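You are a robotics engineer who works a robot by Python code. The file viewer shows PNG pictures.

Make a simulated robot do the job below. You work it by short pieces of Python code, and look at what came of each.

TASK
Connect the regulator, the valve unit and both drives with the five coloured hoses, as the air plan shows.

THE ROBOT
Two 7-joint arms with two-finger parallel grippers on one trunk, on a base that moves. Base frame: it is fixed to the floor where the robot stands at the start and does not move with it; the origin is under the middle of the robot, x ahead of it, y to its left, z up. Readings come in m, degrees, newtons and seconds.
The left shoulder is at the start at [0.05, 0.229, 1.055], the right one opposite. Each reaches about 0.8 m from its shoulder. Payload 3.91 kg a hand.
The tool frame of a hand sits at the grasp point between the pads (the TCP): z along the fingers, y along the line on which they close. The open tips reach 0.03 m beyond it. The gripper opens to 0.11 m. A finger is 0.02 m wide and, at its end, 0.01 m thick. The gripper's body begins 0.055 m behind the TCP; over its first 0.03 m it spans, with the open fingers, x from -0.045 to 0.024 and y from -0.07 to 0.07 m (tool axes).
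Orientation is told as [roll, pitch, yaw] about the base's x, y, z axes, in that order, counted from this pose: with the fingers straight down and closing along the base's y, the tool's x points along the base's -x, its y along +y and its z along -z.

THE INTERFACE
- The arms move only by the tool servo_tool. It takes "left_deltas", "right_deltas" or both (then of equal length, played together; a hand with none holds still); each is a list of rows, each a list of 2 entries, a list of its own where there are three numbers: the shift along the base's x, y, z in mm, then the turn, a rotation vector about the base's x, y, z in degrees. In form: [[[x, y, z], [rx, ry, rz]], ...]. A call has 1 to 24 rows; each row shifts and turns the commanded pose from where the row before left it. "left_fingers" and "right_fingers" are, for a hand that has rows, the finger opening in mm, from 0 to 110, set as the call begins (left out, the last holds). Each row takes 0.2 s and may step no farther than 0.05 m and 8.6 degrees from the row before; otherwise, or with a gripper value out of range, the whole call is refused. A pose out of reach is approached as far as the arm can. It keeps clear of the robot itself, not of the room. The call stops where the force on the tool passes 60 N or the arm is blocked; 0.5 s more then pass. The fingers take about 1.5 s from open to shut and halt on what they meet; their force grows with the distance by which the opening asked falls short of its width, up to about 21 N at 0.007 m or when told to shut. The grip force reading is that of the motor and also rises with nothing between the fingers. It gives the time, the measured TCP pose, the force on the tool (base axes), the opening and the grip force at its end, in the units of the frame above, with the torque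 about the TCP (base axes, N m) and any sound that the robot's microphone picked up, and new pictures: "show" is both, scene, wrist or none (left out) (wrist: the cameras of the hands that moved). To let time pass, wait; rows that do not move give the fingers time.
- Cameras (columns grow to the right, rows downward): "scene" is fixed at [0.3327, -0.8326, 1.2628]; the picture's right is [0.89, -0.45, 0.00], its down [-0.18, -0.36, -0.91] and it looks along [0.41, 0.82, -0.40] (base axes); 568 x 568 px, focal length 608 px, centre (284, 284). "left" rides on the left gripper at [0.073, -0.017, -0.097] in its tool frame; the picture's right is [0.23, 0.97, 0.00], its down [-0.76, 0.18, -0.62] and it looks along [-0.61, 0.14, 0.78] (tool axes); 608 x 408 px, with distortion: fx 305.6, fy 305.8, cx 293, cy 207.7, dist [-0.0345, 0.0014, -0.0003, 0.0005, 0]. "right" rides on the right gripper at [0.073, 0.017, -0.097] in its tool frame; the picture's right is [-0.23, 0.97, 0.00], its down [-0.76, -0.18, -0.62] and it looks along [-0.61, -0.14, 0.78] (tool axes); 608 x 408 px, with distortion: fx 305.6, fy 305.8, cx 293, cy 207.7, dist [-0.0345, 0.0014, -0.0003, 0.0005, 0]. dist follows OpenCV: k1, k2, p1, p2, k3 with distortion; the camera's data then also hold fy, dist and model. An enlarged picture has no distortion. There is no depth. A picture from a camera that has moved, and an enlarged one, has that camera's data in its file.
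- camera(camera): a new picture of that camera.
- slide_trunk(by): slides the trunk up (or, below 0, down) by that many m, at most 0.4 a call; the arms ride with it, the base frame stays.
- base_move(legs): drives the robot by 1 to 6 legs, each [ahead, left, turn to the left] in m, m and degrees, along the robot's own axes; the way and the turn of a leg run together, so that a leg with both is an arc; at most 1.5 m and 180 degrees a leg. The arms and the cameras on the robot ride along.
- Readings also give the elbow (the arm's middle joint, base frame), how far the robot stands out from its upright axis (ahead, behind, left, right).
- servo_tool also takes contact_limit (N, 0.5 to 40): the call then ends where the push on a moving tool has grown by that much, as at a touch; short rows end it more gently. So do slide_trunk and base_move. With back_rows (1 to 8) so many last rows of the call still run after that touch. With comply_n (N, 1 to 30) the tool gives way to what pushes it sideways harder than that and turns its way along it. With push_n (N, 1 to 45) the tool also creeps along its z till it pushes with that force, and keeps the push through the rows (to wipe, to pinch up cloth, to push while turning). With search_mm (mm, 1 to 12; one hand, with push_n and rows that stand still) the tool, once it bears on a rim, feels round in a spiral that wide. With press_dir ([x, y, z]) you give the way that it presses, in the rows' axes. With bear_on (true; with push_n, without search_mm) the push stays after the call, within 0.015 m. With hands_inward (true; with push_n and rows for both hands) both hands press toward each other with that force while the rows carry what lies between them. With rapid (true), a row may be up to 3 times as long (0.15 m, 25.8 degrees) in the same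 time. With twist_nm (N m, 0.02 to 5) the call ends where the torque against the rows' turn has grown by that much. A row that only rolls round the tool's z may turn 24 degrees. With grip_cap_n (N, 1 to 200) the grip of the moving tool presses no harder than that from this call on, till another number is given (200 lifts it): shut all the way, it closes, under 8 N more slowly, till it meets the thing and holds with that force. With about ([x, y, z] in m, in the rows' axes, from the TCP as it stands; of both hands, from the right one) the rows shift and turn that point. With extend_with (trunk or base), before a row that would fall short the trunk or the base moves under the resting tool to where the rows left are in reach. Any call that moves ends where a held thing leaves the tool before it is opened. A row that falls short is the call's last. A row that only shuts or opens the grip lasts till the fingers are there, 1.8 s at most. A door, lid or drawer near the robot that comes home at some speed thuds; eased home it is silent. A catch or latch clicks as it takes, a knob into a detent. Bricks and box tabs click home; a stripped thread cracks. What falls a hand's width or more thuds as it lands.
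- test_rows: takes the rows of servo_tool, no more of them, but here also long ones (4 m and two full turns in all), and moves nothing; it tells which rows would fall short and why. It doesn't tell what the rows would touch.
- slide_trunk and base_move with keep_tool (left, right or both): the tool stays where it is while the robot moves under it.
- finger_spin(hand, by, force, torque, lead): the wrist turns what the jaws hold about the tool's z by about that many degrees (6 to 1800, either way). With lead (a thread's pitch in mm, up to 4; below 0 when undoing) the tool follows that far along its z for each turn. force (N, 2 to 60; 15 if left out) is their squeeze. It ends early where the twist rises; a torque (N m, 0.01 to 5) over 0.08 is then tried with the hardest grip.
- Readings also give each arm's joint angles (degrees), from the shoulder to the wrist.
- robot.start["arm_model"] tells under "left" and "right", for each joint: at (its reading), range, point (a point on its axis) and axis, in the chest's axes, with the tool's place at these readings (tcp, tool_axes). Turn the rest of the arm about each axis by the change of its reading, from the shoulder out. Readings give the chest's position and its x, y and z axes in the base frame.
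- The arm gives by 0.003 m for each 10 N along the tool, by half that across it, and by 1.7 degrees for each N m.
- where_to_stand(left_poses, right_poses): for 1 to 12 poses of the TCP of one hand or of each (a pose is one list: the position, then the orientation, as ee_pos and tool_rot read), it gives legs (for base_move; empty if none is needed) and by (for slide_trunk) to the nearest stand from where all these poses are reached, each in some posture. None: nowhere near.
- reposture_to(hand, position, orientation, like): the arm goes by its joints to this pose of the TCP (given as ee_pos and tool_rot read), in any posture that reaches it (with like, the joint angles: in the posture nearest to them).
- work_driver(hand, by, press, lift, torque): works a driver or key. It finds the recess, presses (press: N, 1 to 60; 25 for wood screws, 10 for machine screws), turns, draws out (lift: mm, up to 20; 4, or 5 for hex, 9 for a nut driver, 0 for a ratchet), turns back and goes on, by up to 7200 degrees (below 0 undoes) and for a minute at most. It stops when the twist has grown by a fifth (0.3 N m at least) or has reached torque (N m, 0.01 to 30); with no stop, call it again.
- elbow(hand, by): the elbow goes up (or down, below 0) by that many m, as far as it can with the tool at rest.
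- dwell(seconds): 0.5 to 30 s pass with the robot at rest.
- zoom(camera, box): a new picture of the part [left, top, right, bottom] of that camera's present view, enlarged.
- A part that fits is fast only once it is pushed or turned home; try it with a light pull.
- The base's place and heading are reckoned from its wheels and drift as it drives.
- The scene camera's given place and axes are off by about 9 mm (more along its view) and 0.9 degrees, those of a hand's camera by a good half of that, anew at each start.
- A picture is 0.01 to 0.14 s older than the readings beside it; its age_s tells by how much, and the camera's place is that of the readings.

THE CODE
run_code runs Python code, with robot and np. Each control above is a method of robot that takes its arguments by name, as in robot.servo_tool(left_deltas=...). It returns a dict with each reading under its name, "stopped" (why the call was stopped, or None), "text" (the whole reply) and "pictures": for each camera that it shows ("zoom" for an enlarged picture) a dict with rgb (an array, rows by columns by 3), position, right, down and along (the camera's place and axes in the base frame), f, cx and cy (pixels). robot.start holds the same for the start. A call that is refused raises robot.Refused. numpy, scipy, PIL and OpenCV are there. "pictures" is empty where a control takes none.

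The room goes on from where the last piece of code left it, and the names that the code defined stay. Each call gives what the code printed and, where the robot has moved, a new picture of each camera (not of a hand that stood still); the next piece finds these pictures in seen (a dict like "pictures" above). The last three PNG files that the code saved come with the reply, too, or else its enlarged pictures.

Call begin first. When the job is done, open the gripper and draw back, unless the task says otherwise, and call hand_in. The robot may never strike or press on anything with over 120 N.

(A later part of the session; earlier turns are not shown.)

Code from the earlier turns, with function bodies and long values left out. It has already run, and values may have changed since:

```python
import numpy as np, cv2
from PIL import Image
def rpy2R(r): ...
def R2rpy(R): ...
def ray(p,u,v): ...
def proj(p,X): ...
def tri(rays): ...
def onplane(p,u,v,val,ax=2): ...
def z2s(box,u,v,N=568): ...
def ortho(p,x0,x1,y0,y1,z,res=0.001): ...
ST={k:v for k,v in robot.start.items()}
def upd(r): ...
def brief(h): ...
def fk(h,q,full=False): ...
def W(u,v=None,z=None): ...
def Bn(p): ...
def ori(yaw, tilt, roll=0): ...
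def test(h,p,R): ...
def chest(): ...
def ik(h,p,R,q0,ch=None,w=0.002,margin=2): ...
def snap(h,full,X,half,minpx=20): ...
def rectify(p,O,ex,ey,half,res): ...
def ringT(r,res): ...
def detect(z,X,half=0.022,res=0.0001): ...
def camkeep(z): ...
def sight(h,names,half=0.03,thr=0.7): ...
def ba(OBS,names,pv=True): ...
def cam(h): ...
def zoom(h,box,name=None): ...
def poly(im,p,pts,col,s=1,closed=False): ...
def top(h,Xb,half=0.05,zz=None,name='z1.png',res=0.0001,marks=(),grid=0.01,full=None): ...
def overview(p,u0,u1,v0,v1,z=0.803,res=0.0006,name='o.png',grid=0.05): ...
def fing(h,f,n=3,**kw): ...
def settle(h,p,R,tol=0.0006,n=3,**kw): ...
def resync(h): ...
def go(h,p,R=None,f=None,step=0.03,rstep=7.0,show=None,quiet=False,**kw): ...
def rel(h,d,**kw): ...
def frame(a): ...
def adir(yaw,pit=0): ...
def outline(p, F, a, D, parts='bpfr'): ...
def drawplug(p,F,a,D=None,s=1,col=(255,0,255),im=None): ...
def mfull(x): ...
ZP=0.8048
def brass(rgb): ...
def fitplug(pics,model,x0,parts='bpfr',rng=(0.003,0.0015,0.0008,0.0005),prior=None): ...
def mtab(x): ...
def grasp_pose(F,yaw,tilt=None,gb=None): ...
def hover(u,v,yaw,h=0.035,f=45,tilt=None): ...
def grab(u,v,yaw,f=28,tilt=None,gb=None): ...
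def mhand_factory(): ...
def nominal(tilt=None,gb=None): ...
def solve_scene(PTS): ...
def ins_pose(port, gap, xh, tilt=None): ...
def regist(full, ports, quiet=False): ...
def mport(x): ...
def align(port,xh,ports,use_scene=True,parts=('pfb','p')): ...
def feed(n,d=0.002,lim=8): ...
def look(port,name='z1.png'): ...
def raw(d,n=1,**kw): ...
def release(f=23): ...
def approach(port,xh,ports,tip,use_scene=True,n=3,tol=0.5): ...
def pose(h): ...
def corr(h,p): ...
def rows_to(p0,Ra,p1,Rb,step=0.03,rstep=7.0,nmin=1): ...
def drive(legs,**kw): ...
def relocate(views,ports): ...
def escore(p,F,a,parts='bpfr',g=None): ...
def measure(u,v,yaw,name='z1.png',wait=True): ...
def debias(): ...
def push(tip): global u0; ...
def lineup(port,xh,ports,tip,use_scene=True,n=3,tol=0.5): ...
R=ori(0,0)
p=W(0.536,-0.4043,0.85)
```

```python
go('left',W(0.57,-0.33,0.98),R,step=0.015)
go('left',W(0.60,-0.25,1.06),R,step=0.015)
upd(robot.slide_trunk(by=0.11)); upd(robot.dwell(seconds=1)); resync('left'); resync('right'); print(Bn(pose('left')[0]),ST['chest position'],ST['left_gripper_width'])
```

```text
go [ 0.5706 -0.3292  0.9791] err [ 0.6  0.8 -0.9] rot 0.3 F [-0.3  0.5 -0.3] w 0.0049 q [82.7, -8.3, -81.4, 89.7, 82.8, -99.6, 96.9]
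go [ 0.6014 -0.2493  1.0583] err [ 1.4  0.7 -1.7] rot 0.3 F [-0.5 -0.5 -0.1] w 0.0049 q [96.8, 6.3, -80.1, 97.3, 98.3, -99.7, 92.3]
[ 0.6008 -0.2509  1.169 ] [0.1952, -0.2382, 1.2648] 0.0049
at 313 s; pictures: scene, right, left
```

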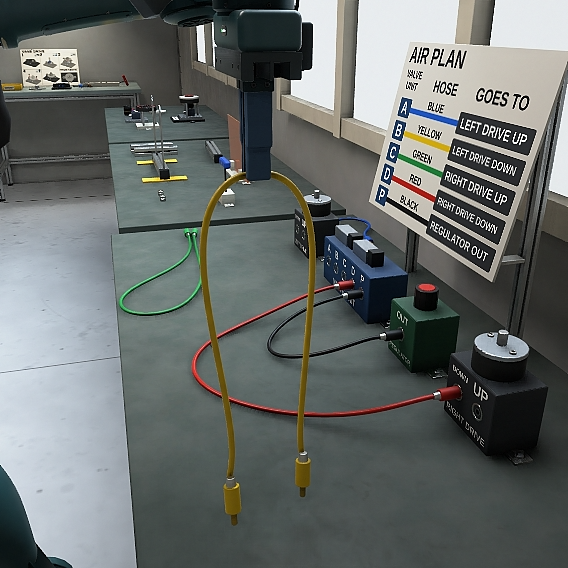

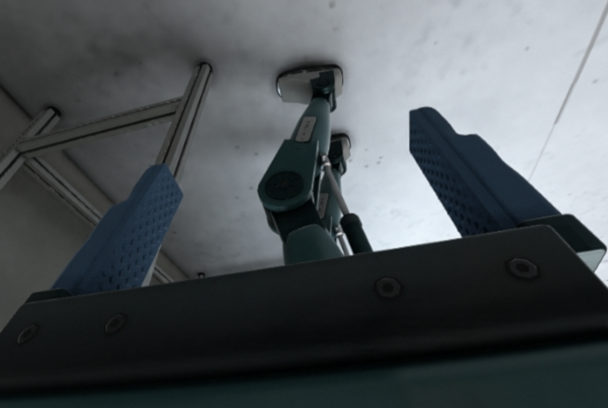

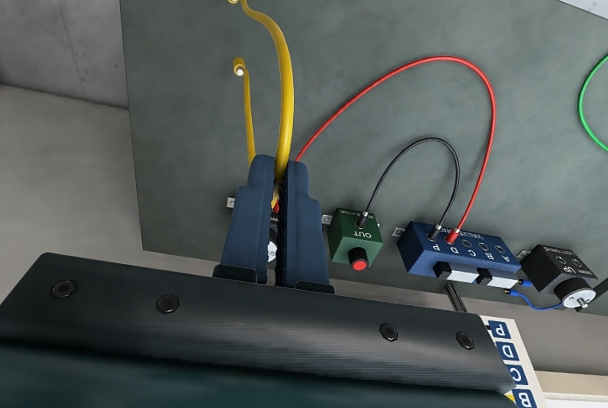

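```python
scn=cam('scene'); lf=cam('left')
X,e=tri([ray(scn,303,478),ray(lf,239,66)]); print('far plug',Bn(X),e)
go('left',W(0.62,-0.15,1.22),R,step=0.012)
drive([[0,0.42,0]])
print(Bn(pose('left')[0]),ST['left_gripper_width'])
print(test('left',W(0.745,0.60,1.20),R))
go('left',W(0.745,0.60,1.20),R,step=0.012)
upd(robot.dwell(seconds=2))
```

```text
far plug [ 0.6326 -0.3036  0.8425] [0.0011, 0.0011]
go [ 0.6203 -0.1489  1.2204] err [0.3 1.1 0.4] rot 0.4 F [ 0.1 -0.1 -0.8] w 0.0049 q [105.4, 23.8, -80.9, 103.8, 107.7, -101.2, 82.9]
base [0.2356 0.2138] -11.2 None chest z 1.2669
[0.6222 0.2625 1.2205] 0.0049
every row is in reach
go [0.7419 0.6001 1.1986] err [-3.1  0.1 -1.4] rot 0.4 F [ 0.7 -0.4  0.5] w 0.0049 q [103.8, 57.2, -87.6, 78.9, 94.5, -105.1, 22.7]
at 337 s; pictures: scene, right, left
```

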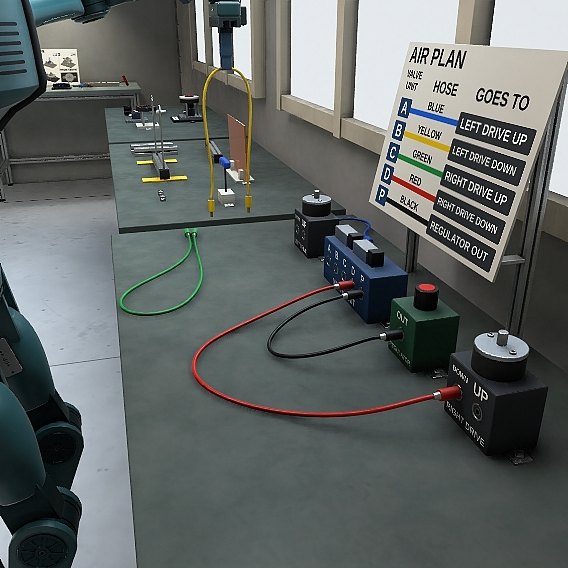

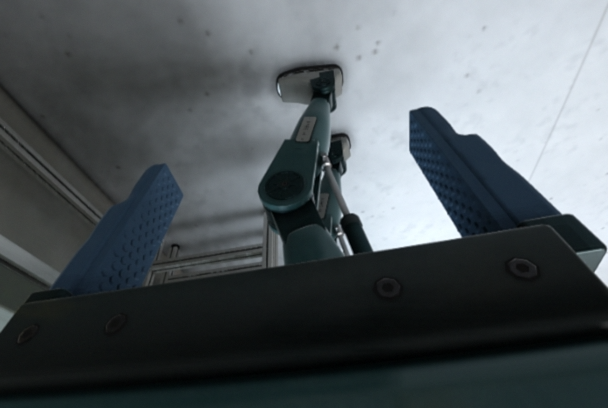

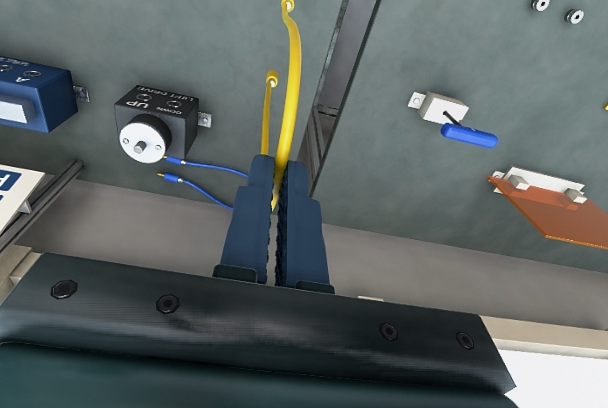

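```python
scn=cam('scene'); lf=cam('left')
print(Bn(tri([ray(scn,249,203),ray(lf,272,77)])[0]),Bn(tri([ray(scn,211,207),ray(lf,289,4)])[0]))
for v,z in[(0.615,1.185),(0.57,1.16),(0.50,1.13),(0.42,1.07)]:
    go('left',W(0.755,v,z),R,step=0.01,quiet=True)
print(Bn(pose('left')[0]))
zs=zoom('scene',[150,120,330,300],'z1.png')
```

```text
[0.7796 0.591  0.8742] [0.6921 0.5948 0.8707]
[0.7549 0.4193 1.069 ]
at 350 s; pictures: scene, left, z1.png
```

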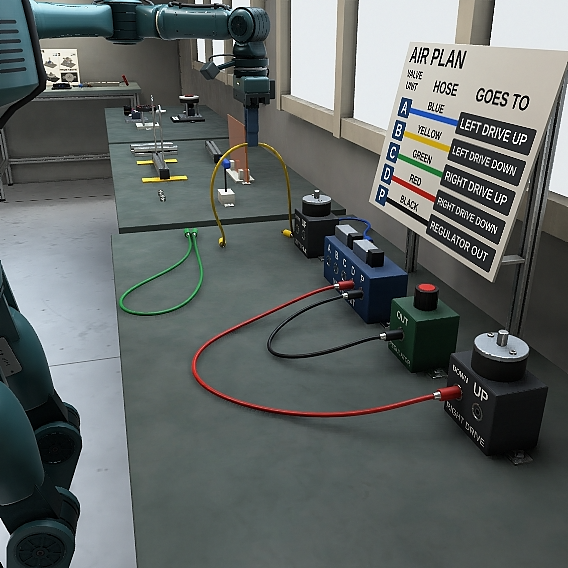

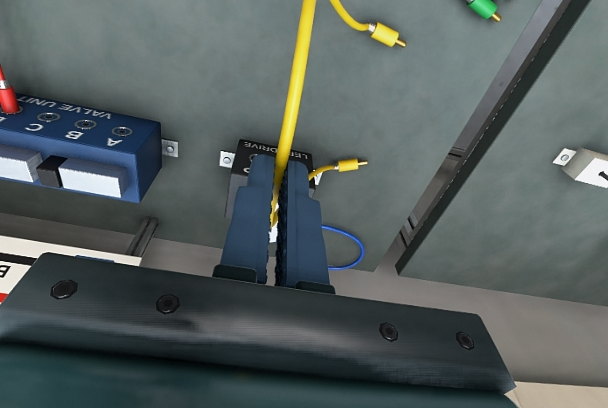

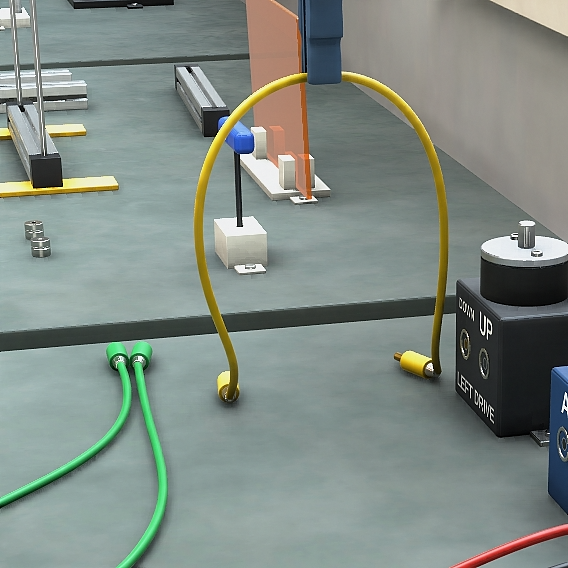

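```python
for v,z in[(0.50,1.13),(0.56,1.19),(0.635,1.195)]:
    go('left',W(0.74,v,z),R,step=0.01,quiet=True)
upd(robot.dwell(seconds=3))
for v,z in[(0.635,1.172),(0.54,1.158),(0.445,1.12),(0.365,1.065)]:
    go('left',W(0.745,v,z),R,step=0.008,quiet=True)
print(Bn(pose('left')[0]),ST['left_gripper_width'])
zs=zoom('scene',[150,120,330,300],'z1.png')
```

```text
[0.7424 0.3632 1.0643] 0.0049
at 373 s; pictures: scene, left, z1.png
```

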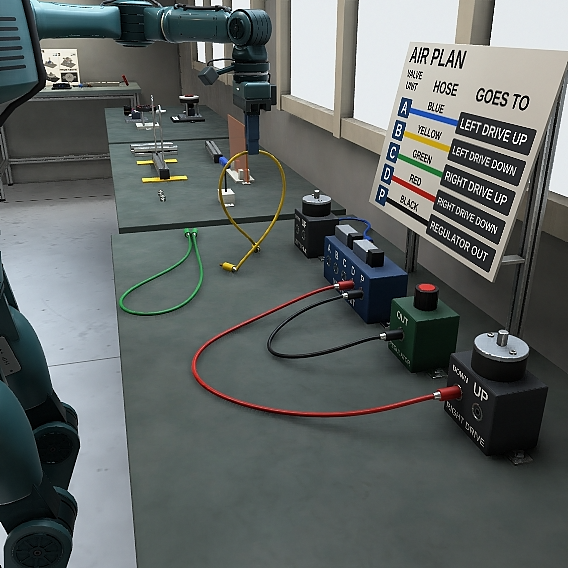

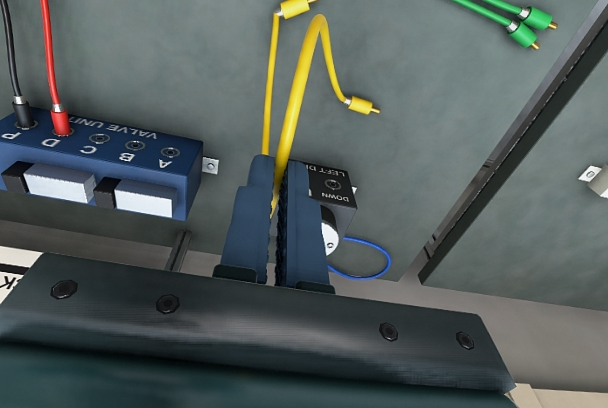

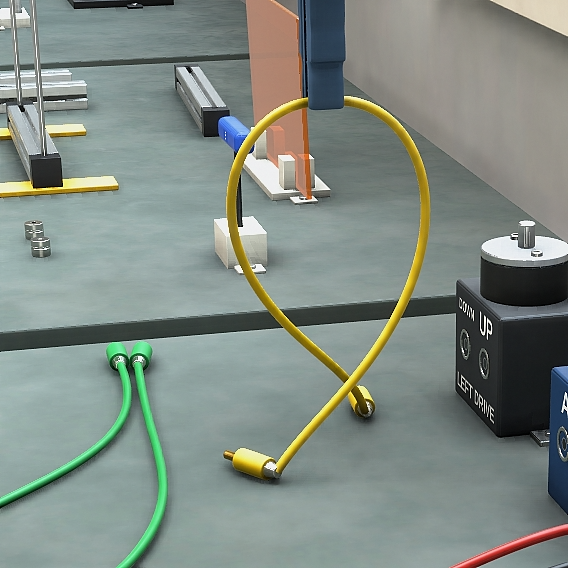

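```python
for v,z in[(0.45,1.15),(0.52,1.20),(0.62,1.195)]:
    go('left',W(0.735,v,z),R,step=0.008,quiet=True)
upd(robot.dwell(seconds=5))
z0=zoom('scene',[150,100,330,280])
for v,z in[(0.62,1.172),(0.585,1.15),(0.54,1.11)]:
    go('left',W(0.735,v,z),R,step=0.008,quiet=True)
upd(robot.dwell(seconds=0.5))
zs=zoom('scene',[150,100,330,280]); Image.fromarray(np.hstack([z0['rgb'],zs['rgb']])).save('z1.png')
```

```text
SHORT []
go [0.731  0.5834 1.147 ] err [-4.  -1.6 -3. ] rot 0.4 F [ 0.  -0.1 -0.1] w 0.0049 q [93.2, 60.0, -82.1, 87.2, 90.8, -100.7, 27.6]
at 397 s; pictures: scene, left, z1.png
```

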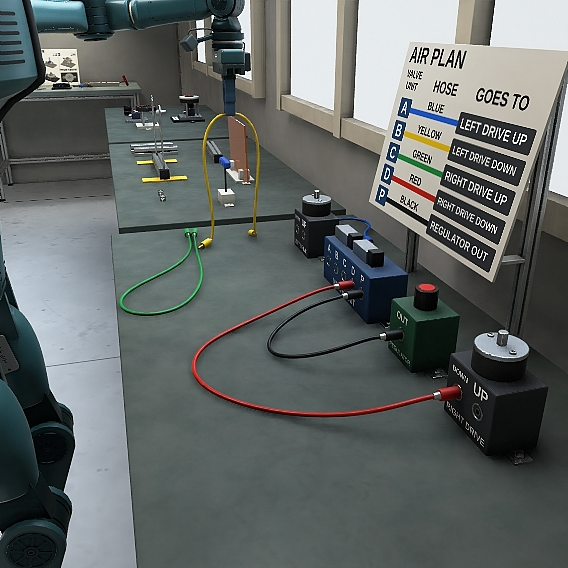

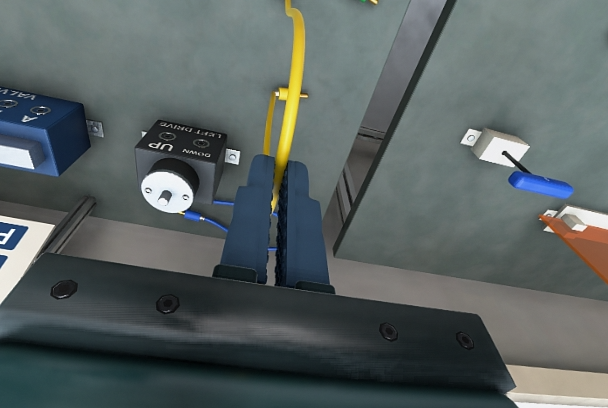

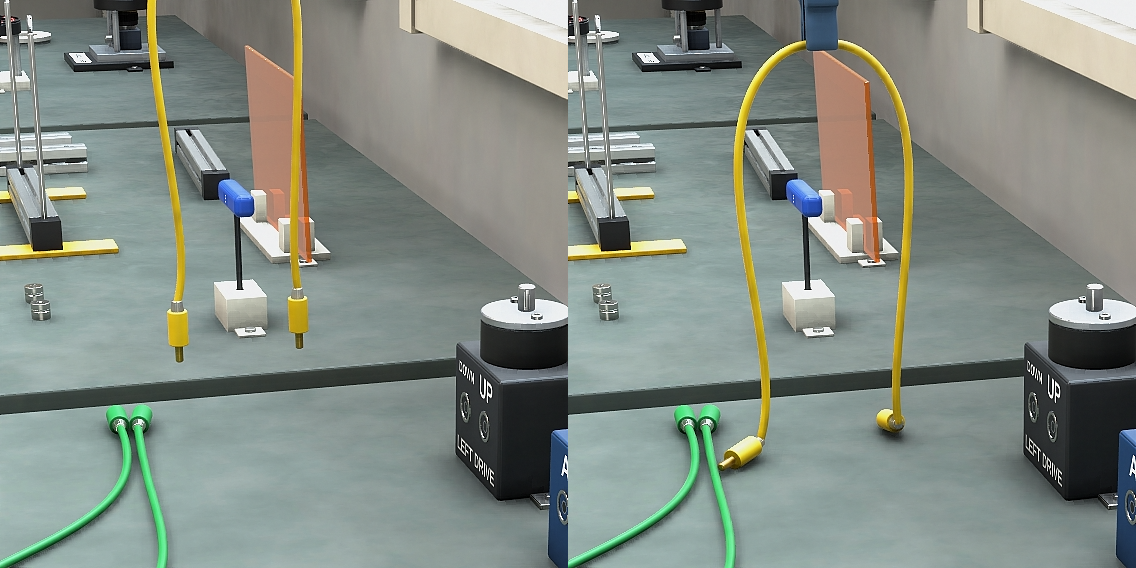

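```python
ims=[]
for v,z in[(0.48,1.07),(0.42,1.01),(0.36,0.94)]:
    go('left',W(0.742,v,z),R,step=0.008,quiet=True)
    ims.append(zoom('scene',[150,140,330,320])['rgb'])
Image.fromarray(np.hstack(ims)).save('z1.png')
```

```text
at 405 s; pictures: scene, left, z1.png
```

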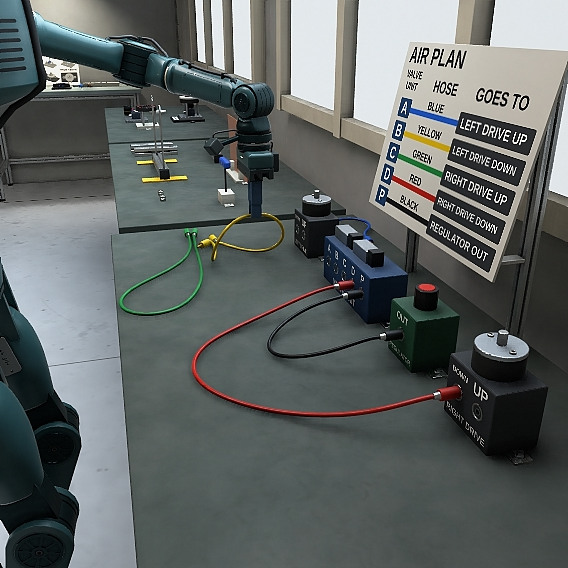

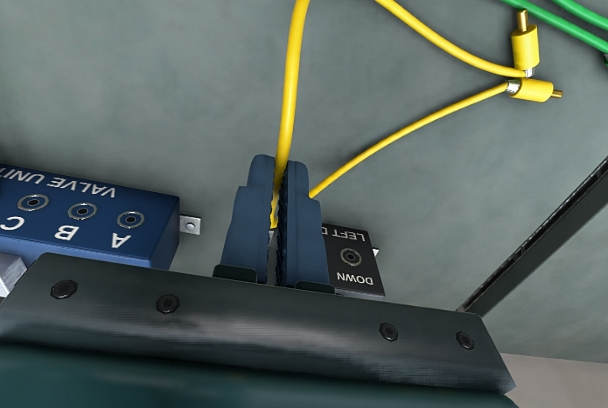

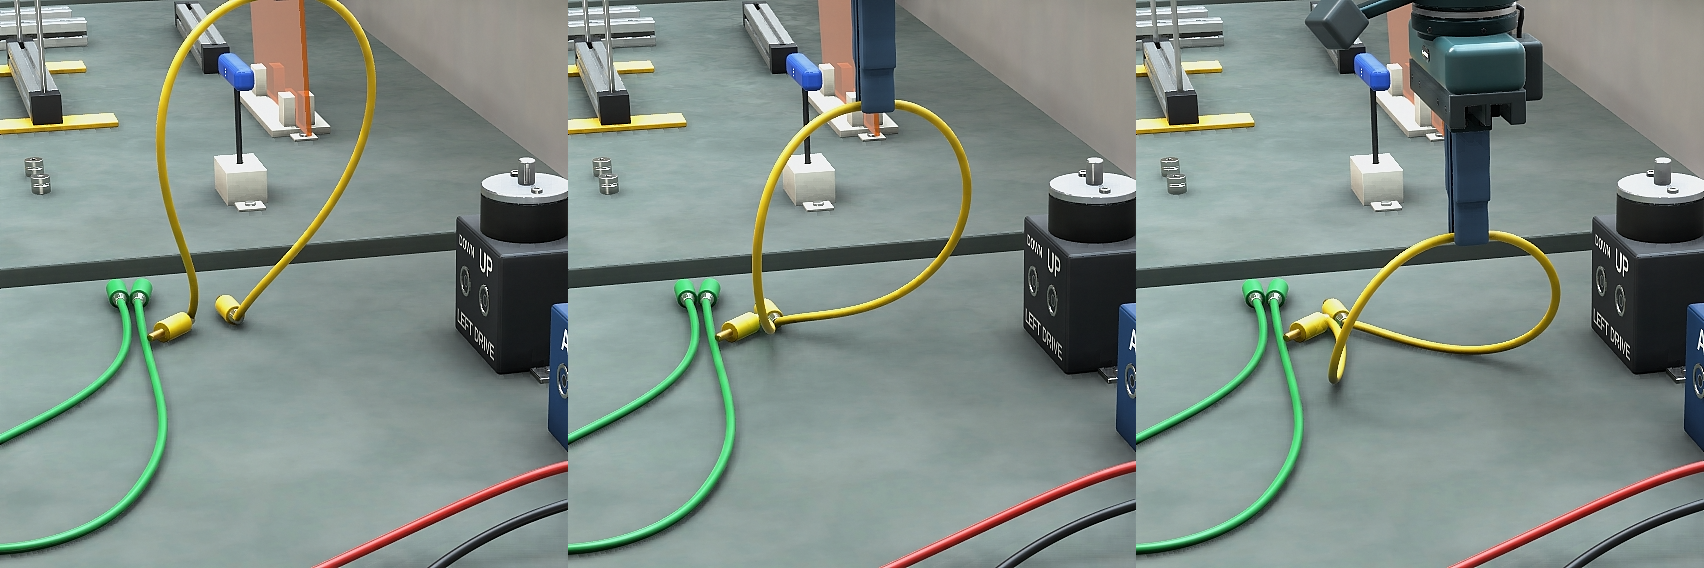

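```python
ims=[]
for u,v,z in[(0.75,0.29,0.91),(0.755,0.23,0.885),(0.755,0.225,0.85)]:
    go('left',W(u,v,z),R,step=0.008,quiet=True)
    ims.append(zoom('scene',[150,170,330,350])['rgb'])
Image.fromarray(np.hstack(ims)).save('z1.png')
```

```text
at 412 s; pictures: scene, left, z1.png
```

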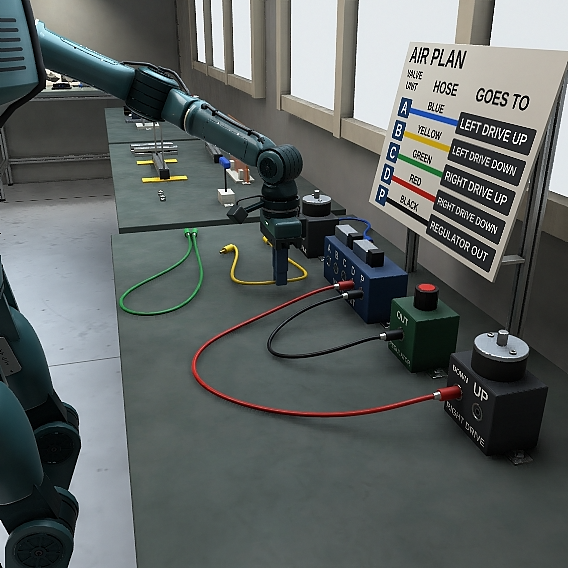

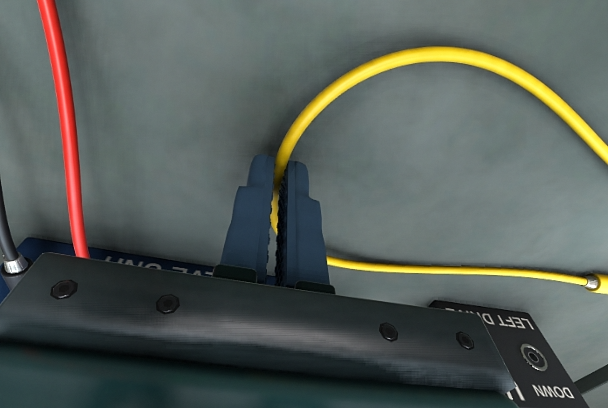

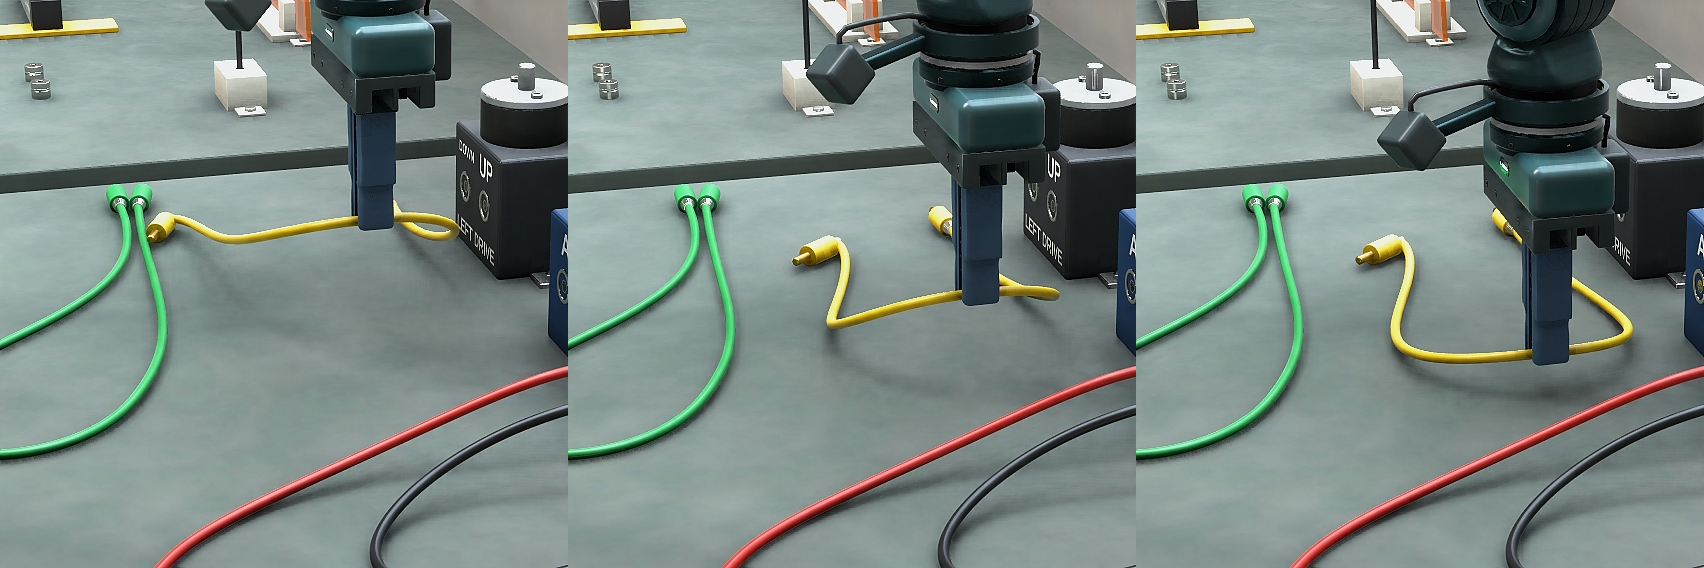

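```python
go('left',W(0.745,0.235,0.838),R,step=0.006,contact_limit=4)
go('left',W(0.745,0.24,0.833),R,step=0.003,contact_limit=4)
fing('left',24,n=5,grip_cap_n=200)
go('left',W(0.745,0.24,0.90),R,step=0.015)
go('left',W(0.62,0.44,1.06),ori(0,0),f=110)
debias()
_=overview(cam('left'),0.45,0.9,0.1,0.72)
```

```text
go [0.7477 0.2346 0.8381] err [ 2.7 -0.4  0.1] rot 0.3 F [ 0.6 -0.2  0.7] w 0.0049 q [64.2, 5.5, -93.2, 55.2, 71.4, -70.9, 53.9]
go [0.7473 0.2423 0.834 ] err [2.3 2.3 1. ] rot 0.3 F [ 0.2 -0.3  0. ] w 0.0049 q [63.6, 6.1, -93.3, 55.3, 71.1, -70.4, 53.5]
go [0.7472 0.2409 0.9012] err [2.2 0.9 1.2] rot 0.2 F [ 0.4  0.3 -0.3] w 0.0239 q [69.9, 10.5, -91.6, 66.4, 73.8, -77.2, 58.3]
go [0.6232 0.4409 1.0619] err [3.2 0.9 1.9] rot 0.3 F [ 0.8 -0.3 -0.1] w 0.11 q [80.3, 58.4, -82.4, 120.8, 85.6, -92.0, 62.2]
at 421 s; pictures: scene, left, o.png
```

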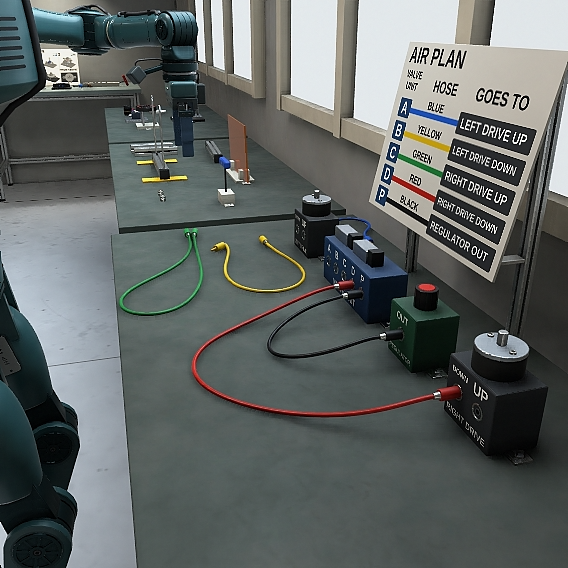

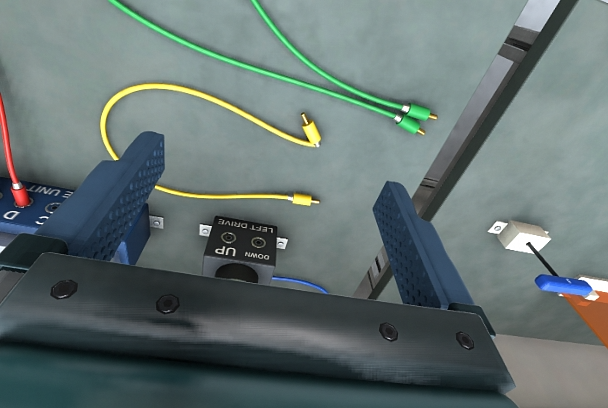

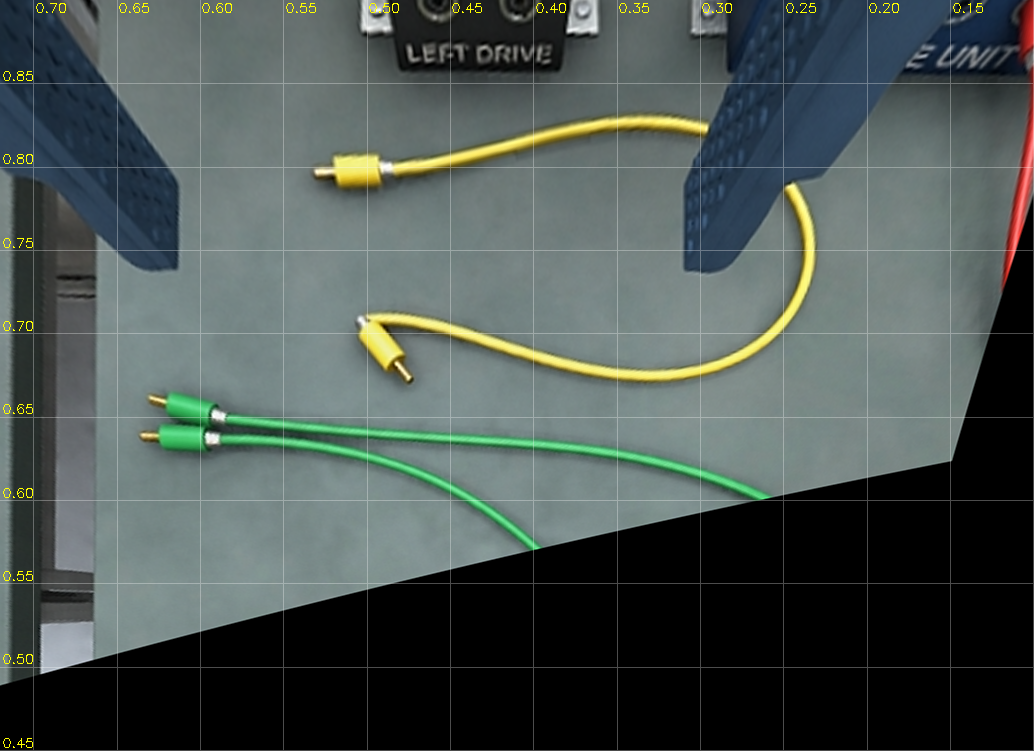

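```python
def trunk(by):
    r=upd(robot.slide_trunk(by=by)); upd(robot.dwell(seconds=1)); resync('left'); resync('right'); print('chest z',ST['chest position'][2],r['stopped'],Bn(pose('left')[0]))
go('left',W(0.66,0.40,1.10),ori(0,15))
trunk(-0.10)
relocate([(0.76,0.22,0.93,0,20),(0.76,0.44,0.93,0,20),(0.75,0.33,0.95,15,20),(0.76,0.34,0.93,-20,20)],['C','B','A','LU','LD'])
relocate([(0.77,0.23,0.92,0,20),(0.77,0.43,0.92,0,20),(0.75,0.35,0.94,-10,20)],['C','B','A','LU','LD'])
Image.fromarray(cam('left')['rgb'][::-1,::-1]).save('z1.png')
```

```text
go [0.6607 0.4009 1.1006] err [0.7 0.9 0.6] rot 0.2 F [-0.7 -0.8  0.8] w 0.11 q [84.7, 52.1, -81.6, 122.8, 75.4, -90.1, 70.1]
chest z 1.1687 None [0.6621 0.4002 0.9999]
{'C': [-9.8, -1.5], 'B': [-9.7, -1.3], 'A': [-9.7, -1.1], 'LU': [-10.9, -0.3], 'LD': [-11.4, -0.2]}
{'A': [-9.3, -1.3], 'LU': [-9.2, -0.2], 'LD': [-9.4, 0.1]}
{'C': [-10.4, -2.9], 'B': [-10.3, -2.5], 'LU': [-11.3, -1.1], 'LD': [-11.9, -0.8]}
{'B': [-9.5, -2.9], 'A': [-9.2, -2.6], 'LD': [-9.8, -1.1]}
shift [-0.79  9.56  1.76  0.52] rms 0.39
{'C': [0.6, 1.0], 'B': [0.4, 1.0], 'A': [0.4, 0.9], 'LU': [0.5, 0.5], 'LD': [0.8, 0.4]}
{'A': [0.7, 1.4], 'LU': [0.7, 1.2], 'LD': [0.8, 1.2]}
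{'A': [0.9, 1.9], 'LU': [0.8, 1.8]}
shift [-0.24 -0.59 -0.91 -0.07] rms 0.24
at 440 s; pictures: scene, right, left, z1.png
```

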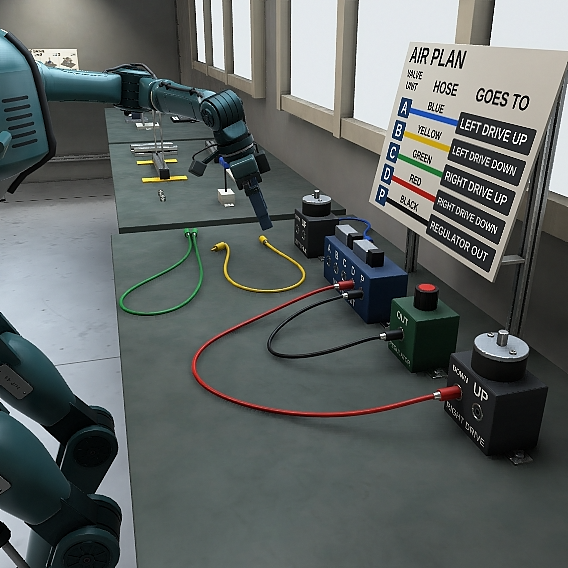

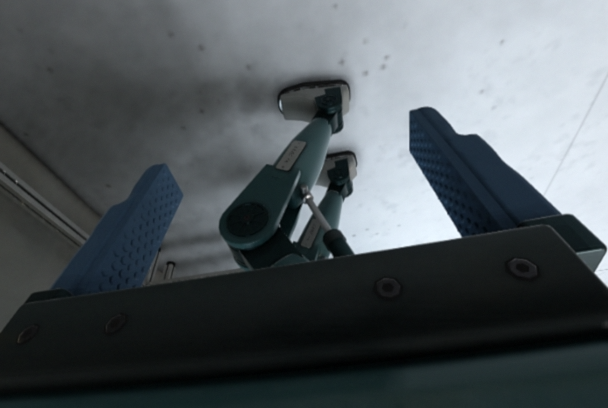

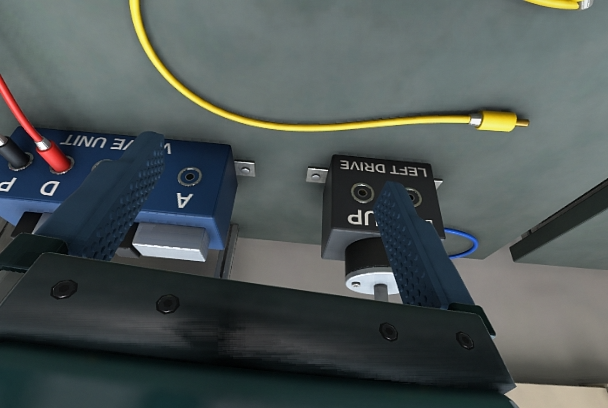

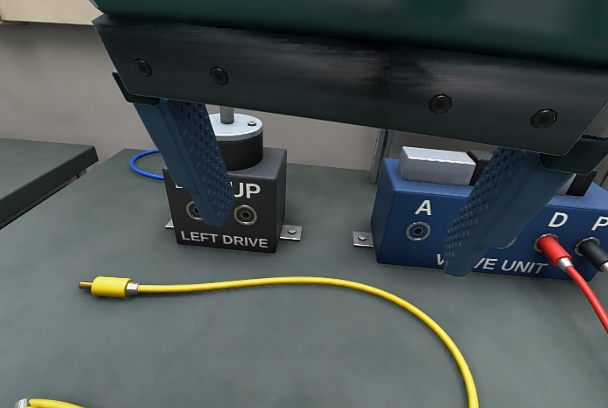

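```python
go('left',W(0.645,0.47,0.93),ori(80,0),f=110)
debias()
_=overview(cam('left'),0.55,0.78,0.38,0.70,z=0.8003,res=0.0003,grid=0.02)
```

```text
go [0.6435 0.4706 0.9314] err [-1.5  0.6  1.4] rot 0.3 F [ 0.2  0.5 -0.1] w 0.11 q [75.2, 59.4, -80.7, 115.5, 81.5, -89.9, 135.7]
at 444 s; pictures: scene, left, o.png
```

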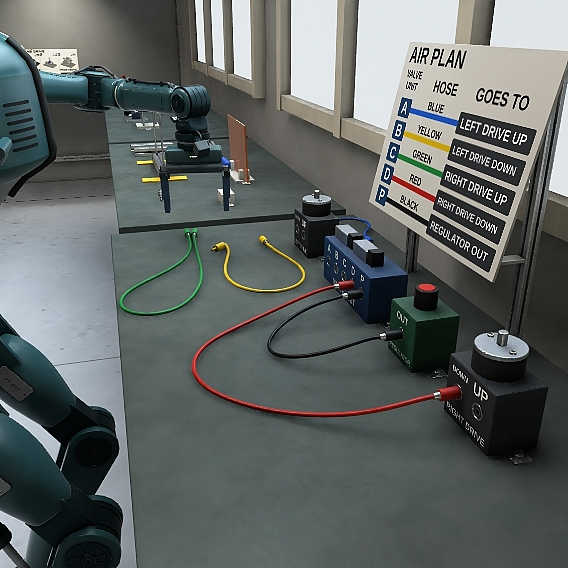

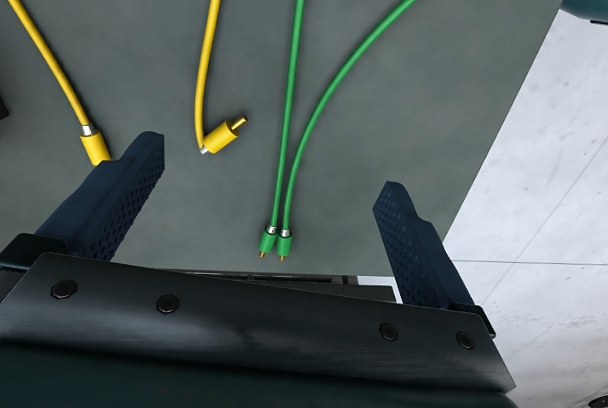

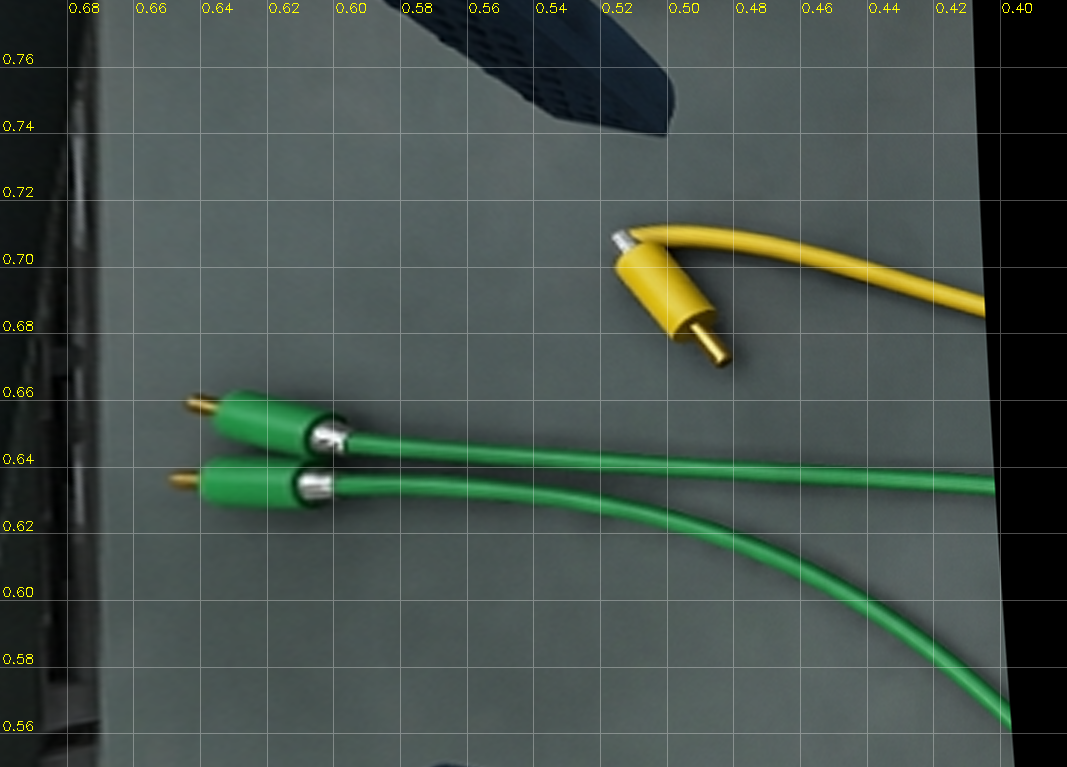

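```python
def pinch(u,v,yaw,f=18,tilt=0,cap=16):
    R=ori(yaw,tilt); G=W(u,v,0.7975); dz=0.0323*np.cos(np.radians(tilt))+0.01*np.sin(np.radians(abs(tilt)))
    P=G-0.030*np.array([R[0,2],R[1,2],0])+[0,0,dz]
    go('left',P+[0,0,0.03],R,f=f,quiet=True); debias()
    go('left',P+[0,0,0.006],R,step=0.006,contact_limit=4,quiet=True)
    go('left',P-[0,0,0.001],R,step=0.001,contact_limit=3)
    fing('left',0,grip_cap_n=cap); brief('left'); resync('left')
pinch(0.6372,0.45,86)
go('left',W(0.640,0.45,0.845),ori(86,0),step=0.005)
go('left',W(0.652,0.447,0.845),ori(74,0),step=0.002,rstep=1.5)
upd(robot.dwell(seconds=0.5))
zoom('scene',[150,190,270,310],'z1.png');
```

```text
go [0.6375 0.4492 0.829 ] err [ 0.3 -0.8  0.2] rot 0.3 F [-0.1 -0.2  2.4] w 0.018 q [64.1, 53.8, -86.5, 110.6, 69.2, -79.1, 144.2]
left pos [0.7109 0.3125 0.8287] rot [0.1, 0.2, 75.2] F [0.5, 0.7, 3.1] T [0.04, 0.03, -0.01] w 0.0048 g 15.9 q [64.0, 54.0, -86.4, 110.5, 69.6, -79.0, 144.3] stop None
go [0.6396 0.4512 0.8452] err [-0.4  1.2  0.2] rot 0.3 F [-0.7  0.8 -0.5] w 0.0048 q [65.5, 54.3, -85.4, 111.3, 70.8, -81.2, 143.8]
go [0.6502 0.449  0.8461] err [-1.8  2.   1.1] rot 0.3 F [0. 0. 0.] w 0.0048 q [66.4, 52.5, -85.6, 108.7, 71.5, -81.1, 130.7]
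at 455 s; pictures: scene, left, z1.png
```

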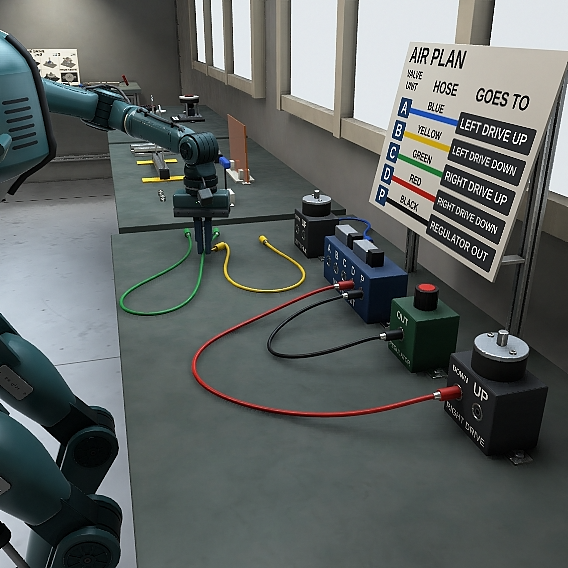

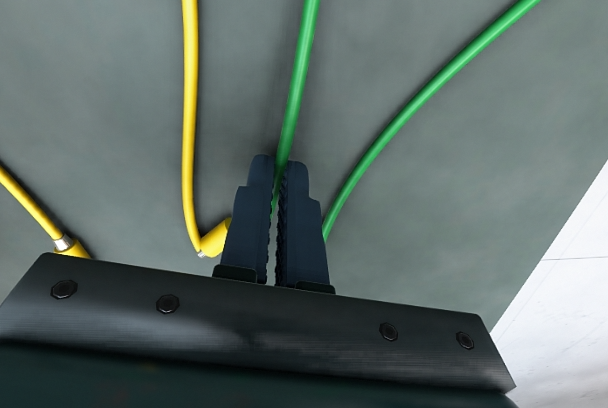

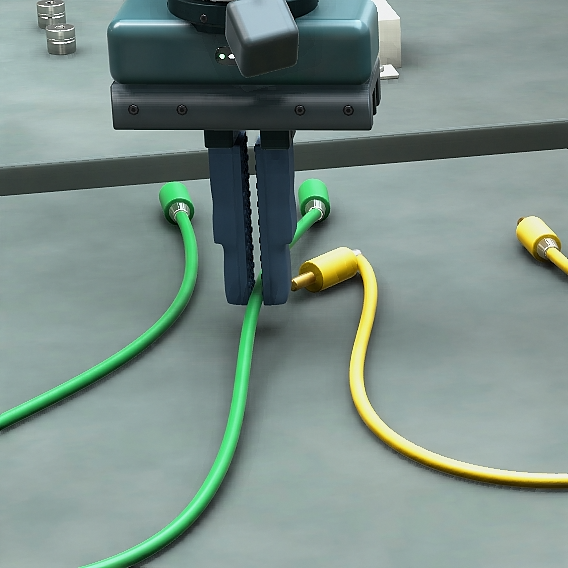

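```python
go('left',W(0.650,0.447,0.833),ori(75,0),step=0.004,contact_limit=4)
fing('left',16,n=4,grip_cap_n=200)
go('left',W(0.650,0.447,0.89),ori(75,0),step=0.015)
scn=cam('scene'); pb=zoom('scene',[170,210,230,270],'z2.png')
go('left',W(0.69,0.60,0.90),ori(85,10),f=80); upd(robot.dwell(seconds=0.5))
_=overview(cam('left'),0.60,0.76,0.54,0.70,z=ZP,res=0.0003,grid=0.02)
```

```text
go [0.6495 0.4467 0.8348] err [-0.5 -0.3  1.8] rot 0.4 F [-0.2 -0.4 -0.6] w 0.0048 q [65.0, 52.2, -86.0, 108.1, 70.2, -79.8, 131.8]
go [0.6492 0.4485 0.8913] err [-0.8  1.5  1.3] rot 0.3 F [ 0.9 -1.   0.4] w 0.0162 q [71.0, 54.1, -83.4, 112.4, 76.1, -86.1, 132.8]
go [0.6889 0.6003 0.9019] err [-1.1  0.3  1.9] rot 0.3 F [-0.2 -0.2  0.4] w 0.08 q [73.6, 64.9, -83.4, 99.7, 73.2, -88.0, 120.3]
at 461 s; pictures: scene, left, z2.png, o.png
```

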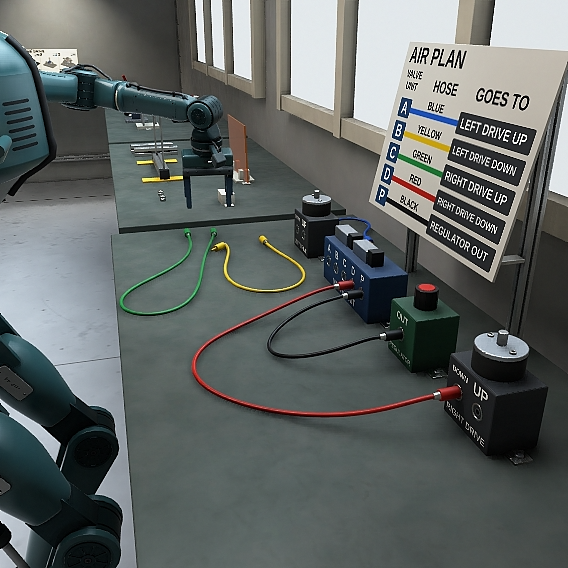

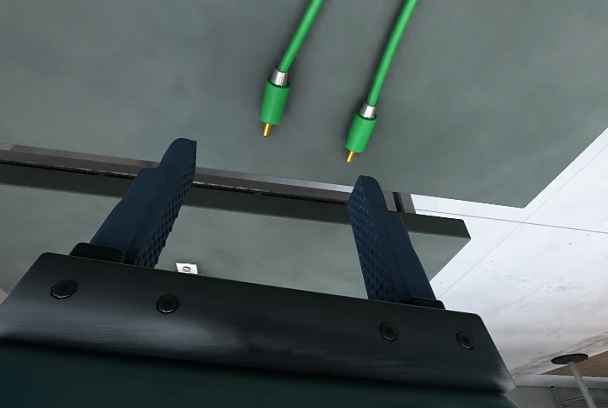

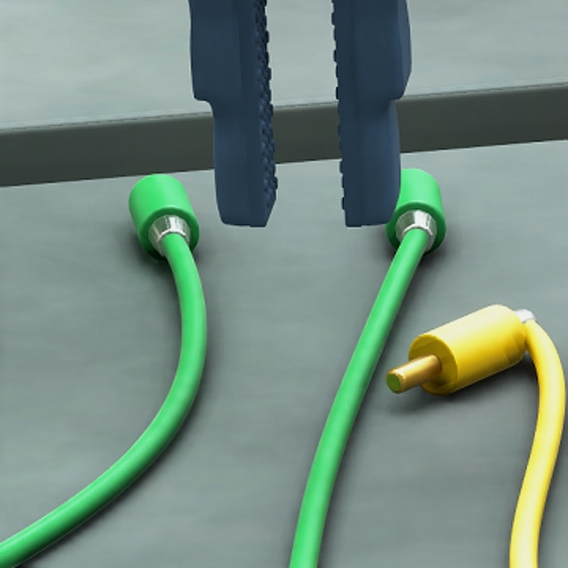

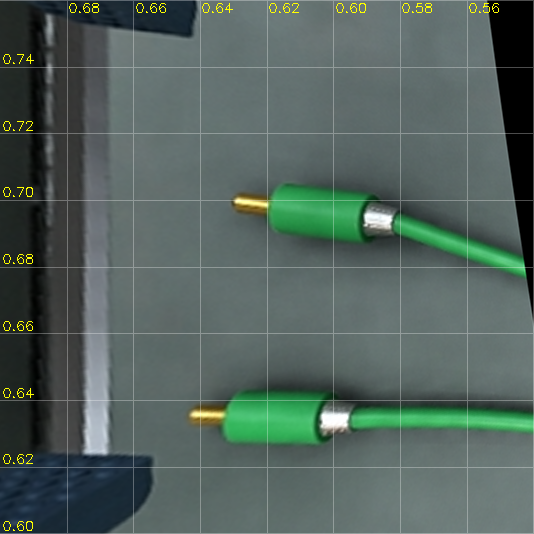

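```python
debias()
pl=hover(0.698,0.616,83.5)
debias()
grab(*pl,f=26)
rel('left',[0,0,0.05],step=0.01)
a=zoom('left',[230,140,330,230]); Image.fromarray(a['rgb'][::-1,::-1]).save('z2.png')
```

```text
go [0.696  0.5937 0.8676] err [0.7 1.4 0.4] rot 0.3 F [0.3 0.6 0.1] w 0.0447 q [71.9, 60.2, -87.8, 97.7, 66.4, -86.1, 123.5]
plug [698.2 615.2  82.9] score 8.0 0.081
go [0.6948 0.5906 0.8324] err [-0.4 -1.   0.2] rot 0.0 F [-0.9  0.7  0.3] w 0.026 q [68.1, 58.6, -88.7, 95.2, 63.8, -81.9, 123.8]
left pos [0.7949 0.4397 0.8322] rot [0.0, -15.0, 71.7] F [0.2, 0.7, 0.4] T [-0.01, -0.02, -0.04] w 0.0137 g 21.0 q [68.1, 58.6, -88.7, 95.2, 63.8, -81.9, 123.8] stop None
go [0.6943 0.5907 0.88  ] err [-0.9 -0.9 -2.2] rot 0.0 F [0.1 0.1 0.2] w 0.0137 q [72.0, 61.0, -85.6, 99.3, 66.8, -88.3, 123.0]
at 469 s; pictures: scene, left, z1.png, z2.png
```

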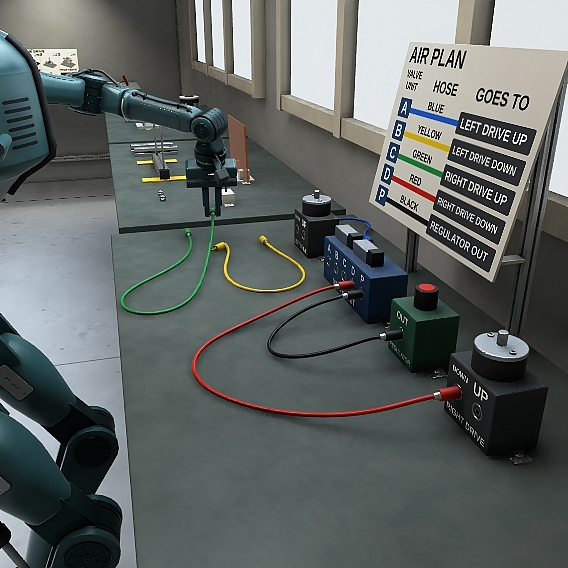

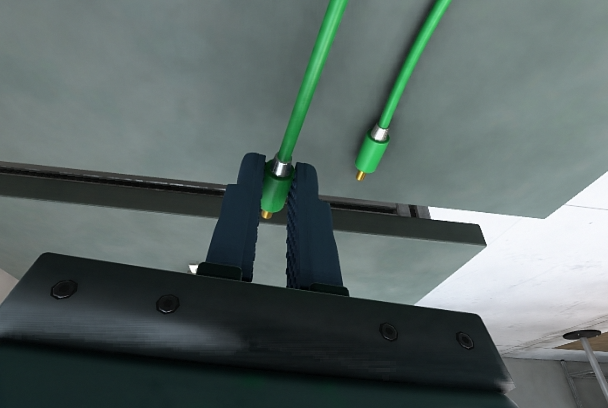

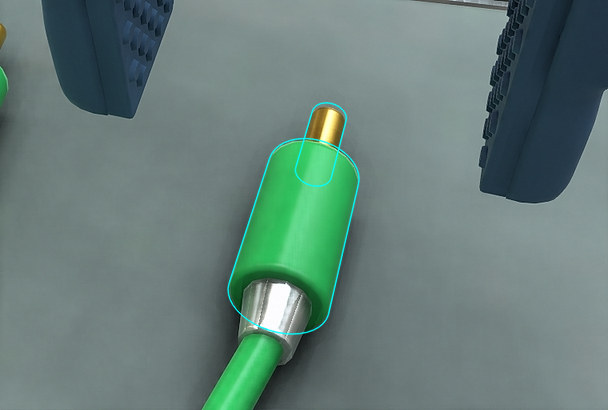

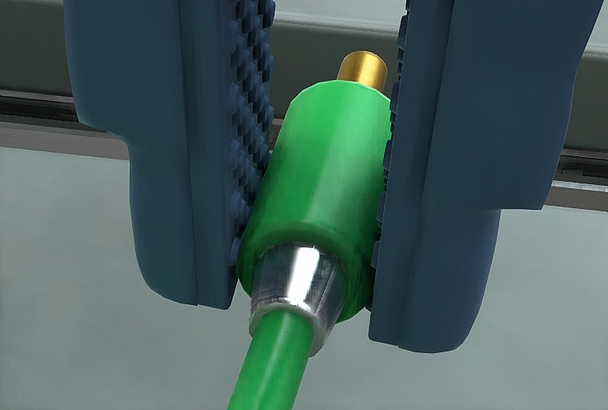

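```python
ims=[]
for u,v,z,y in[(0.70,0.56,1.0,70),(0.72,0.45,1.10,50),(0.74,0.30,1.15,25),(0.74,0.15,1.15,0)]:
    go('left',W(u,v,z),ori(y,15),step=0.012,rstep=4)
    ims.append(zoom('scene',[90,60,430,400])['rgb'])
Image.fromarray(np.vstack([np.hstack(ims[:2]),np.hstack(ims[2:])])).save('z1.png')
```

```text
go [0.6991 0.5586 0.9999] err [-0.9 -1.4 -0.1] rot 0.1 F [0.6 0.2 0.3] w 0.0137 q [85.9, 60.2, -81.5, 105.4, 75.4, -101.3, 113.0]
go [0.7208 0.4493 1.0987] err [ 0.8 -0.7 -1.3] rot 0.3 F [-0.7  0.4 -0.4] w 0.0137 q [104.5, 43.7, -87.7, 100.3, 87.9, -104.6, 105.0]
go [0.7395 0.2989 1.1497] err [-0.5 -1.1 -0.3] rot 0.3 F [-0.7  0.2 -0.4] w 0.0137 q [110.6, 20.5, -87.6, 85.5, 93.4, -101.2, 89.4]
go [0.7407 0.1497 1.15  ] err [ 0.7 -0.3 -0. ] rot 0.2 F [-0.2  0.4 -1.2] w 0.0137 q [110.0, -1.8, -85.9, 66.6, 92.9, -95.5, 68.7]
at 481 s; pictures: scene, left, z1.png
```

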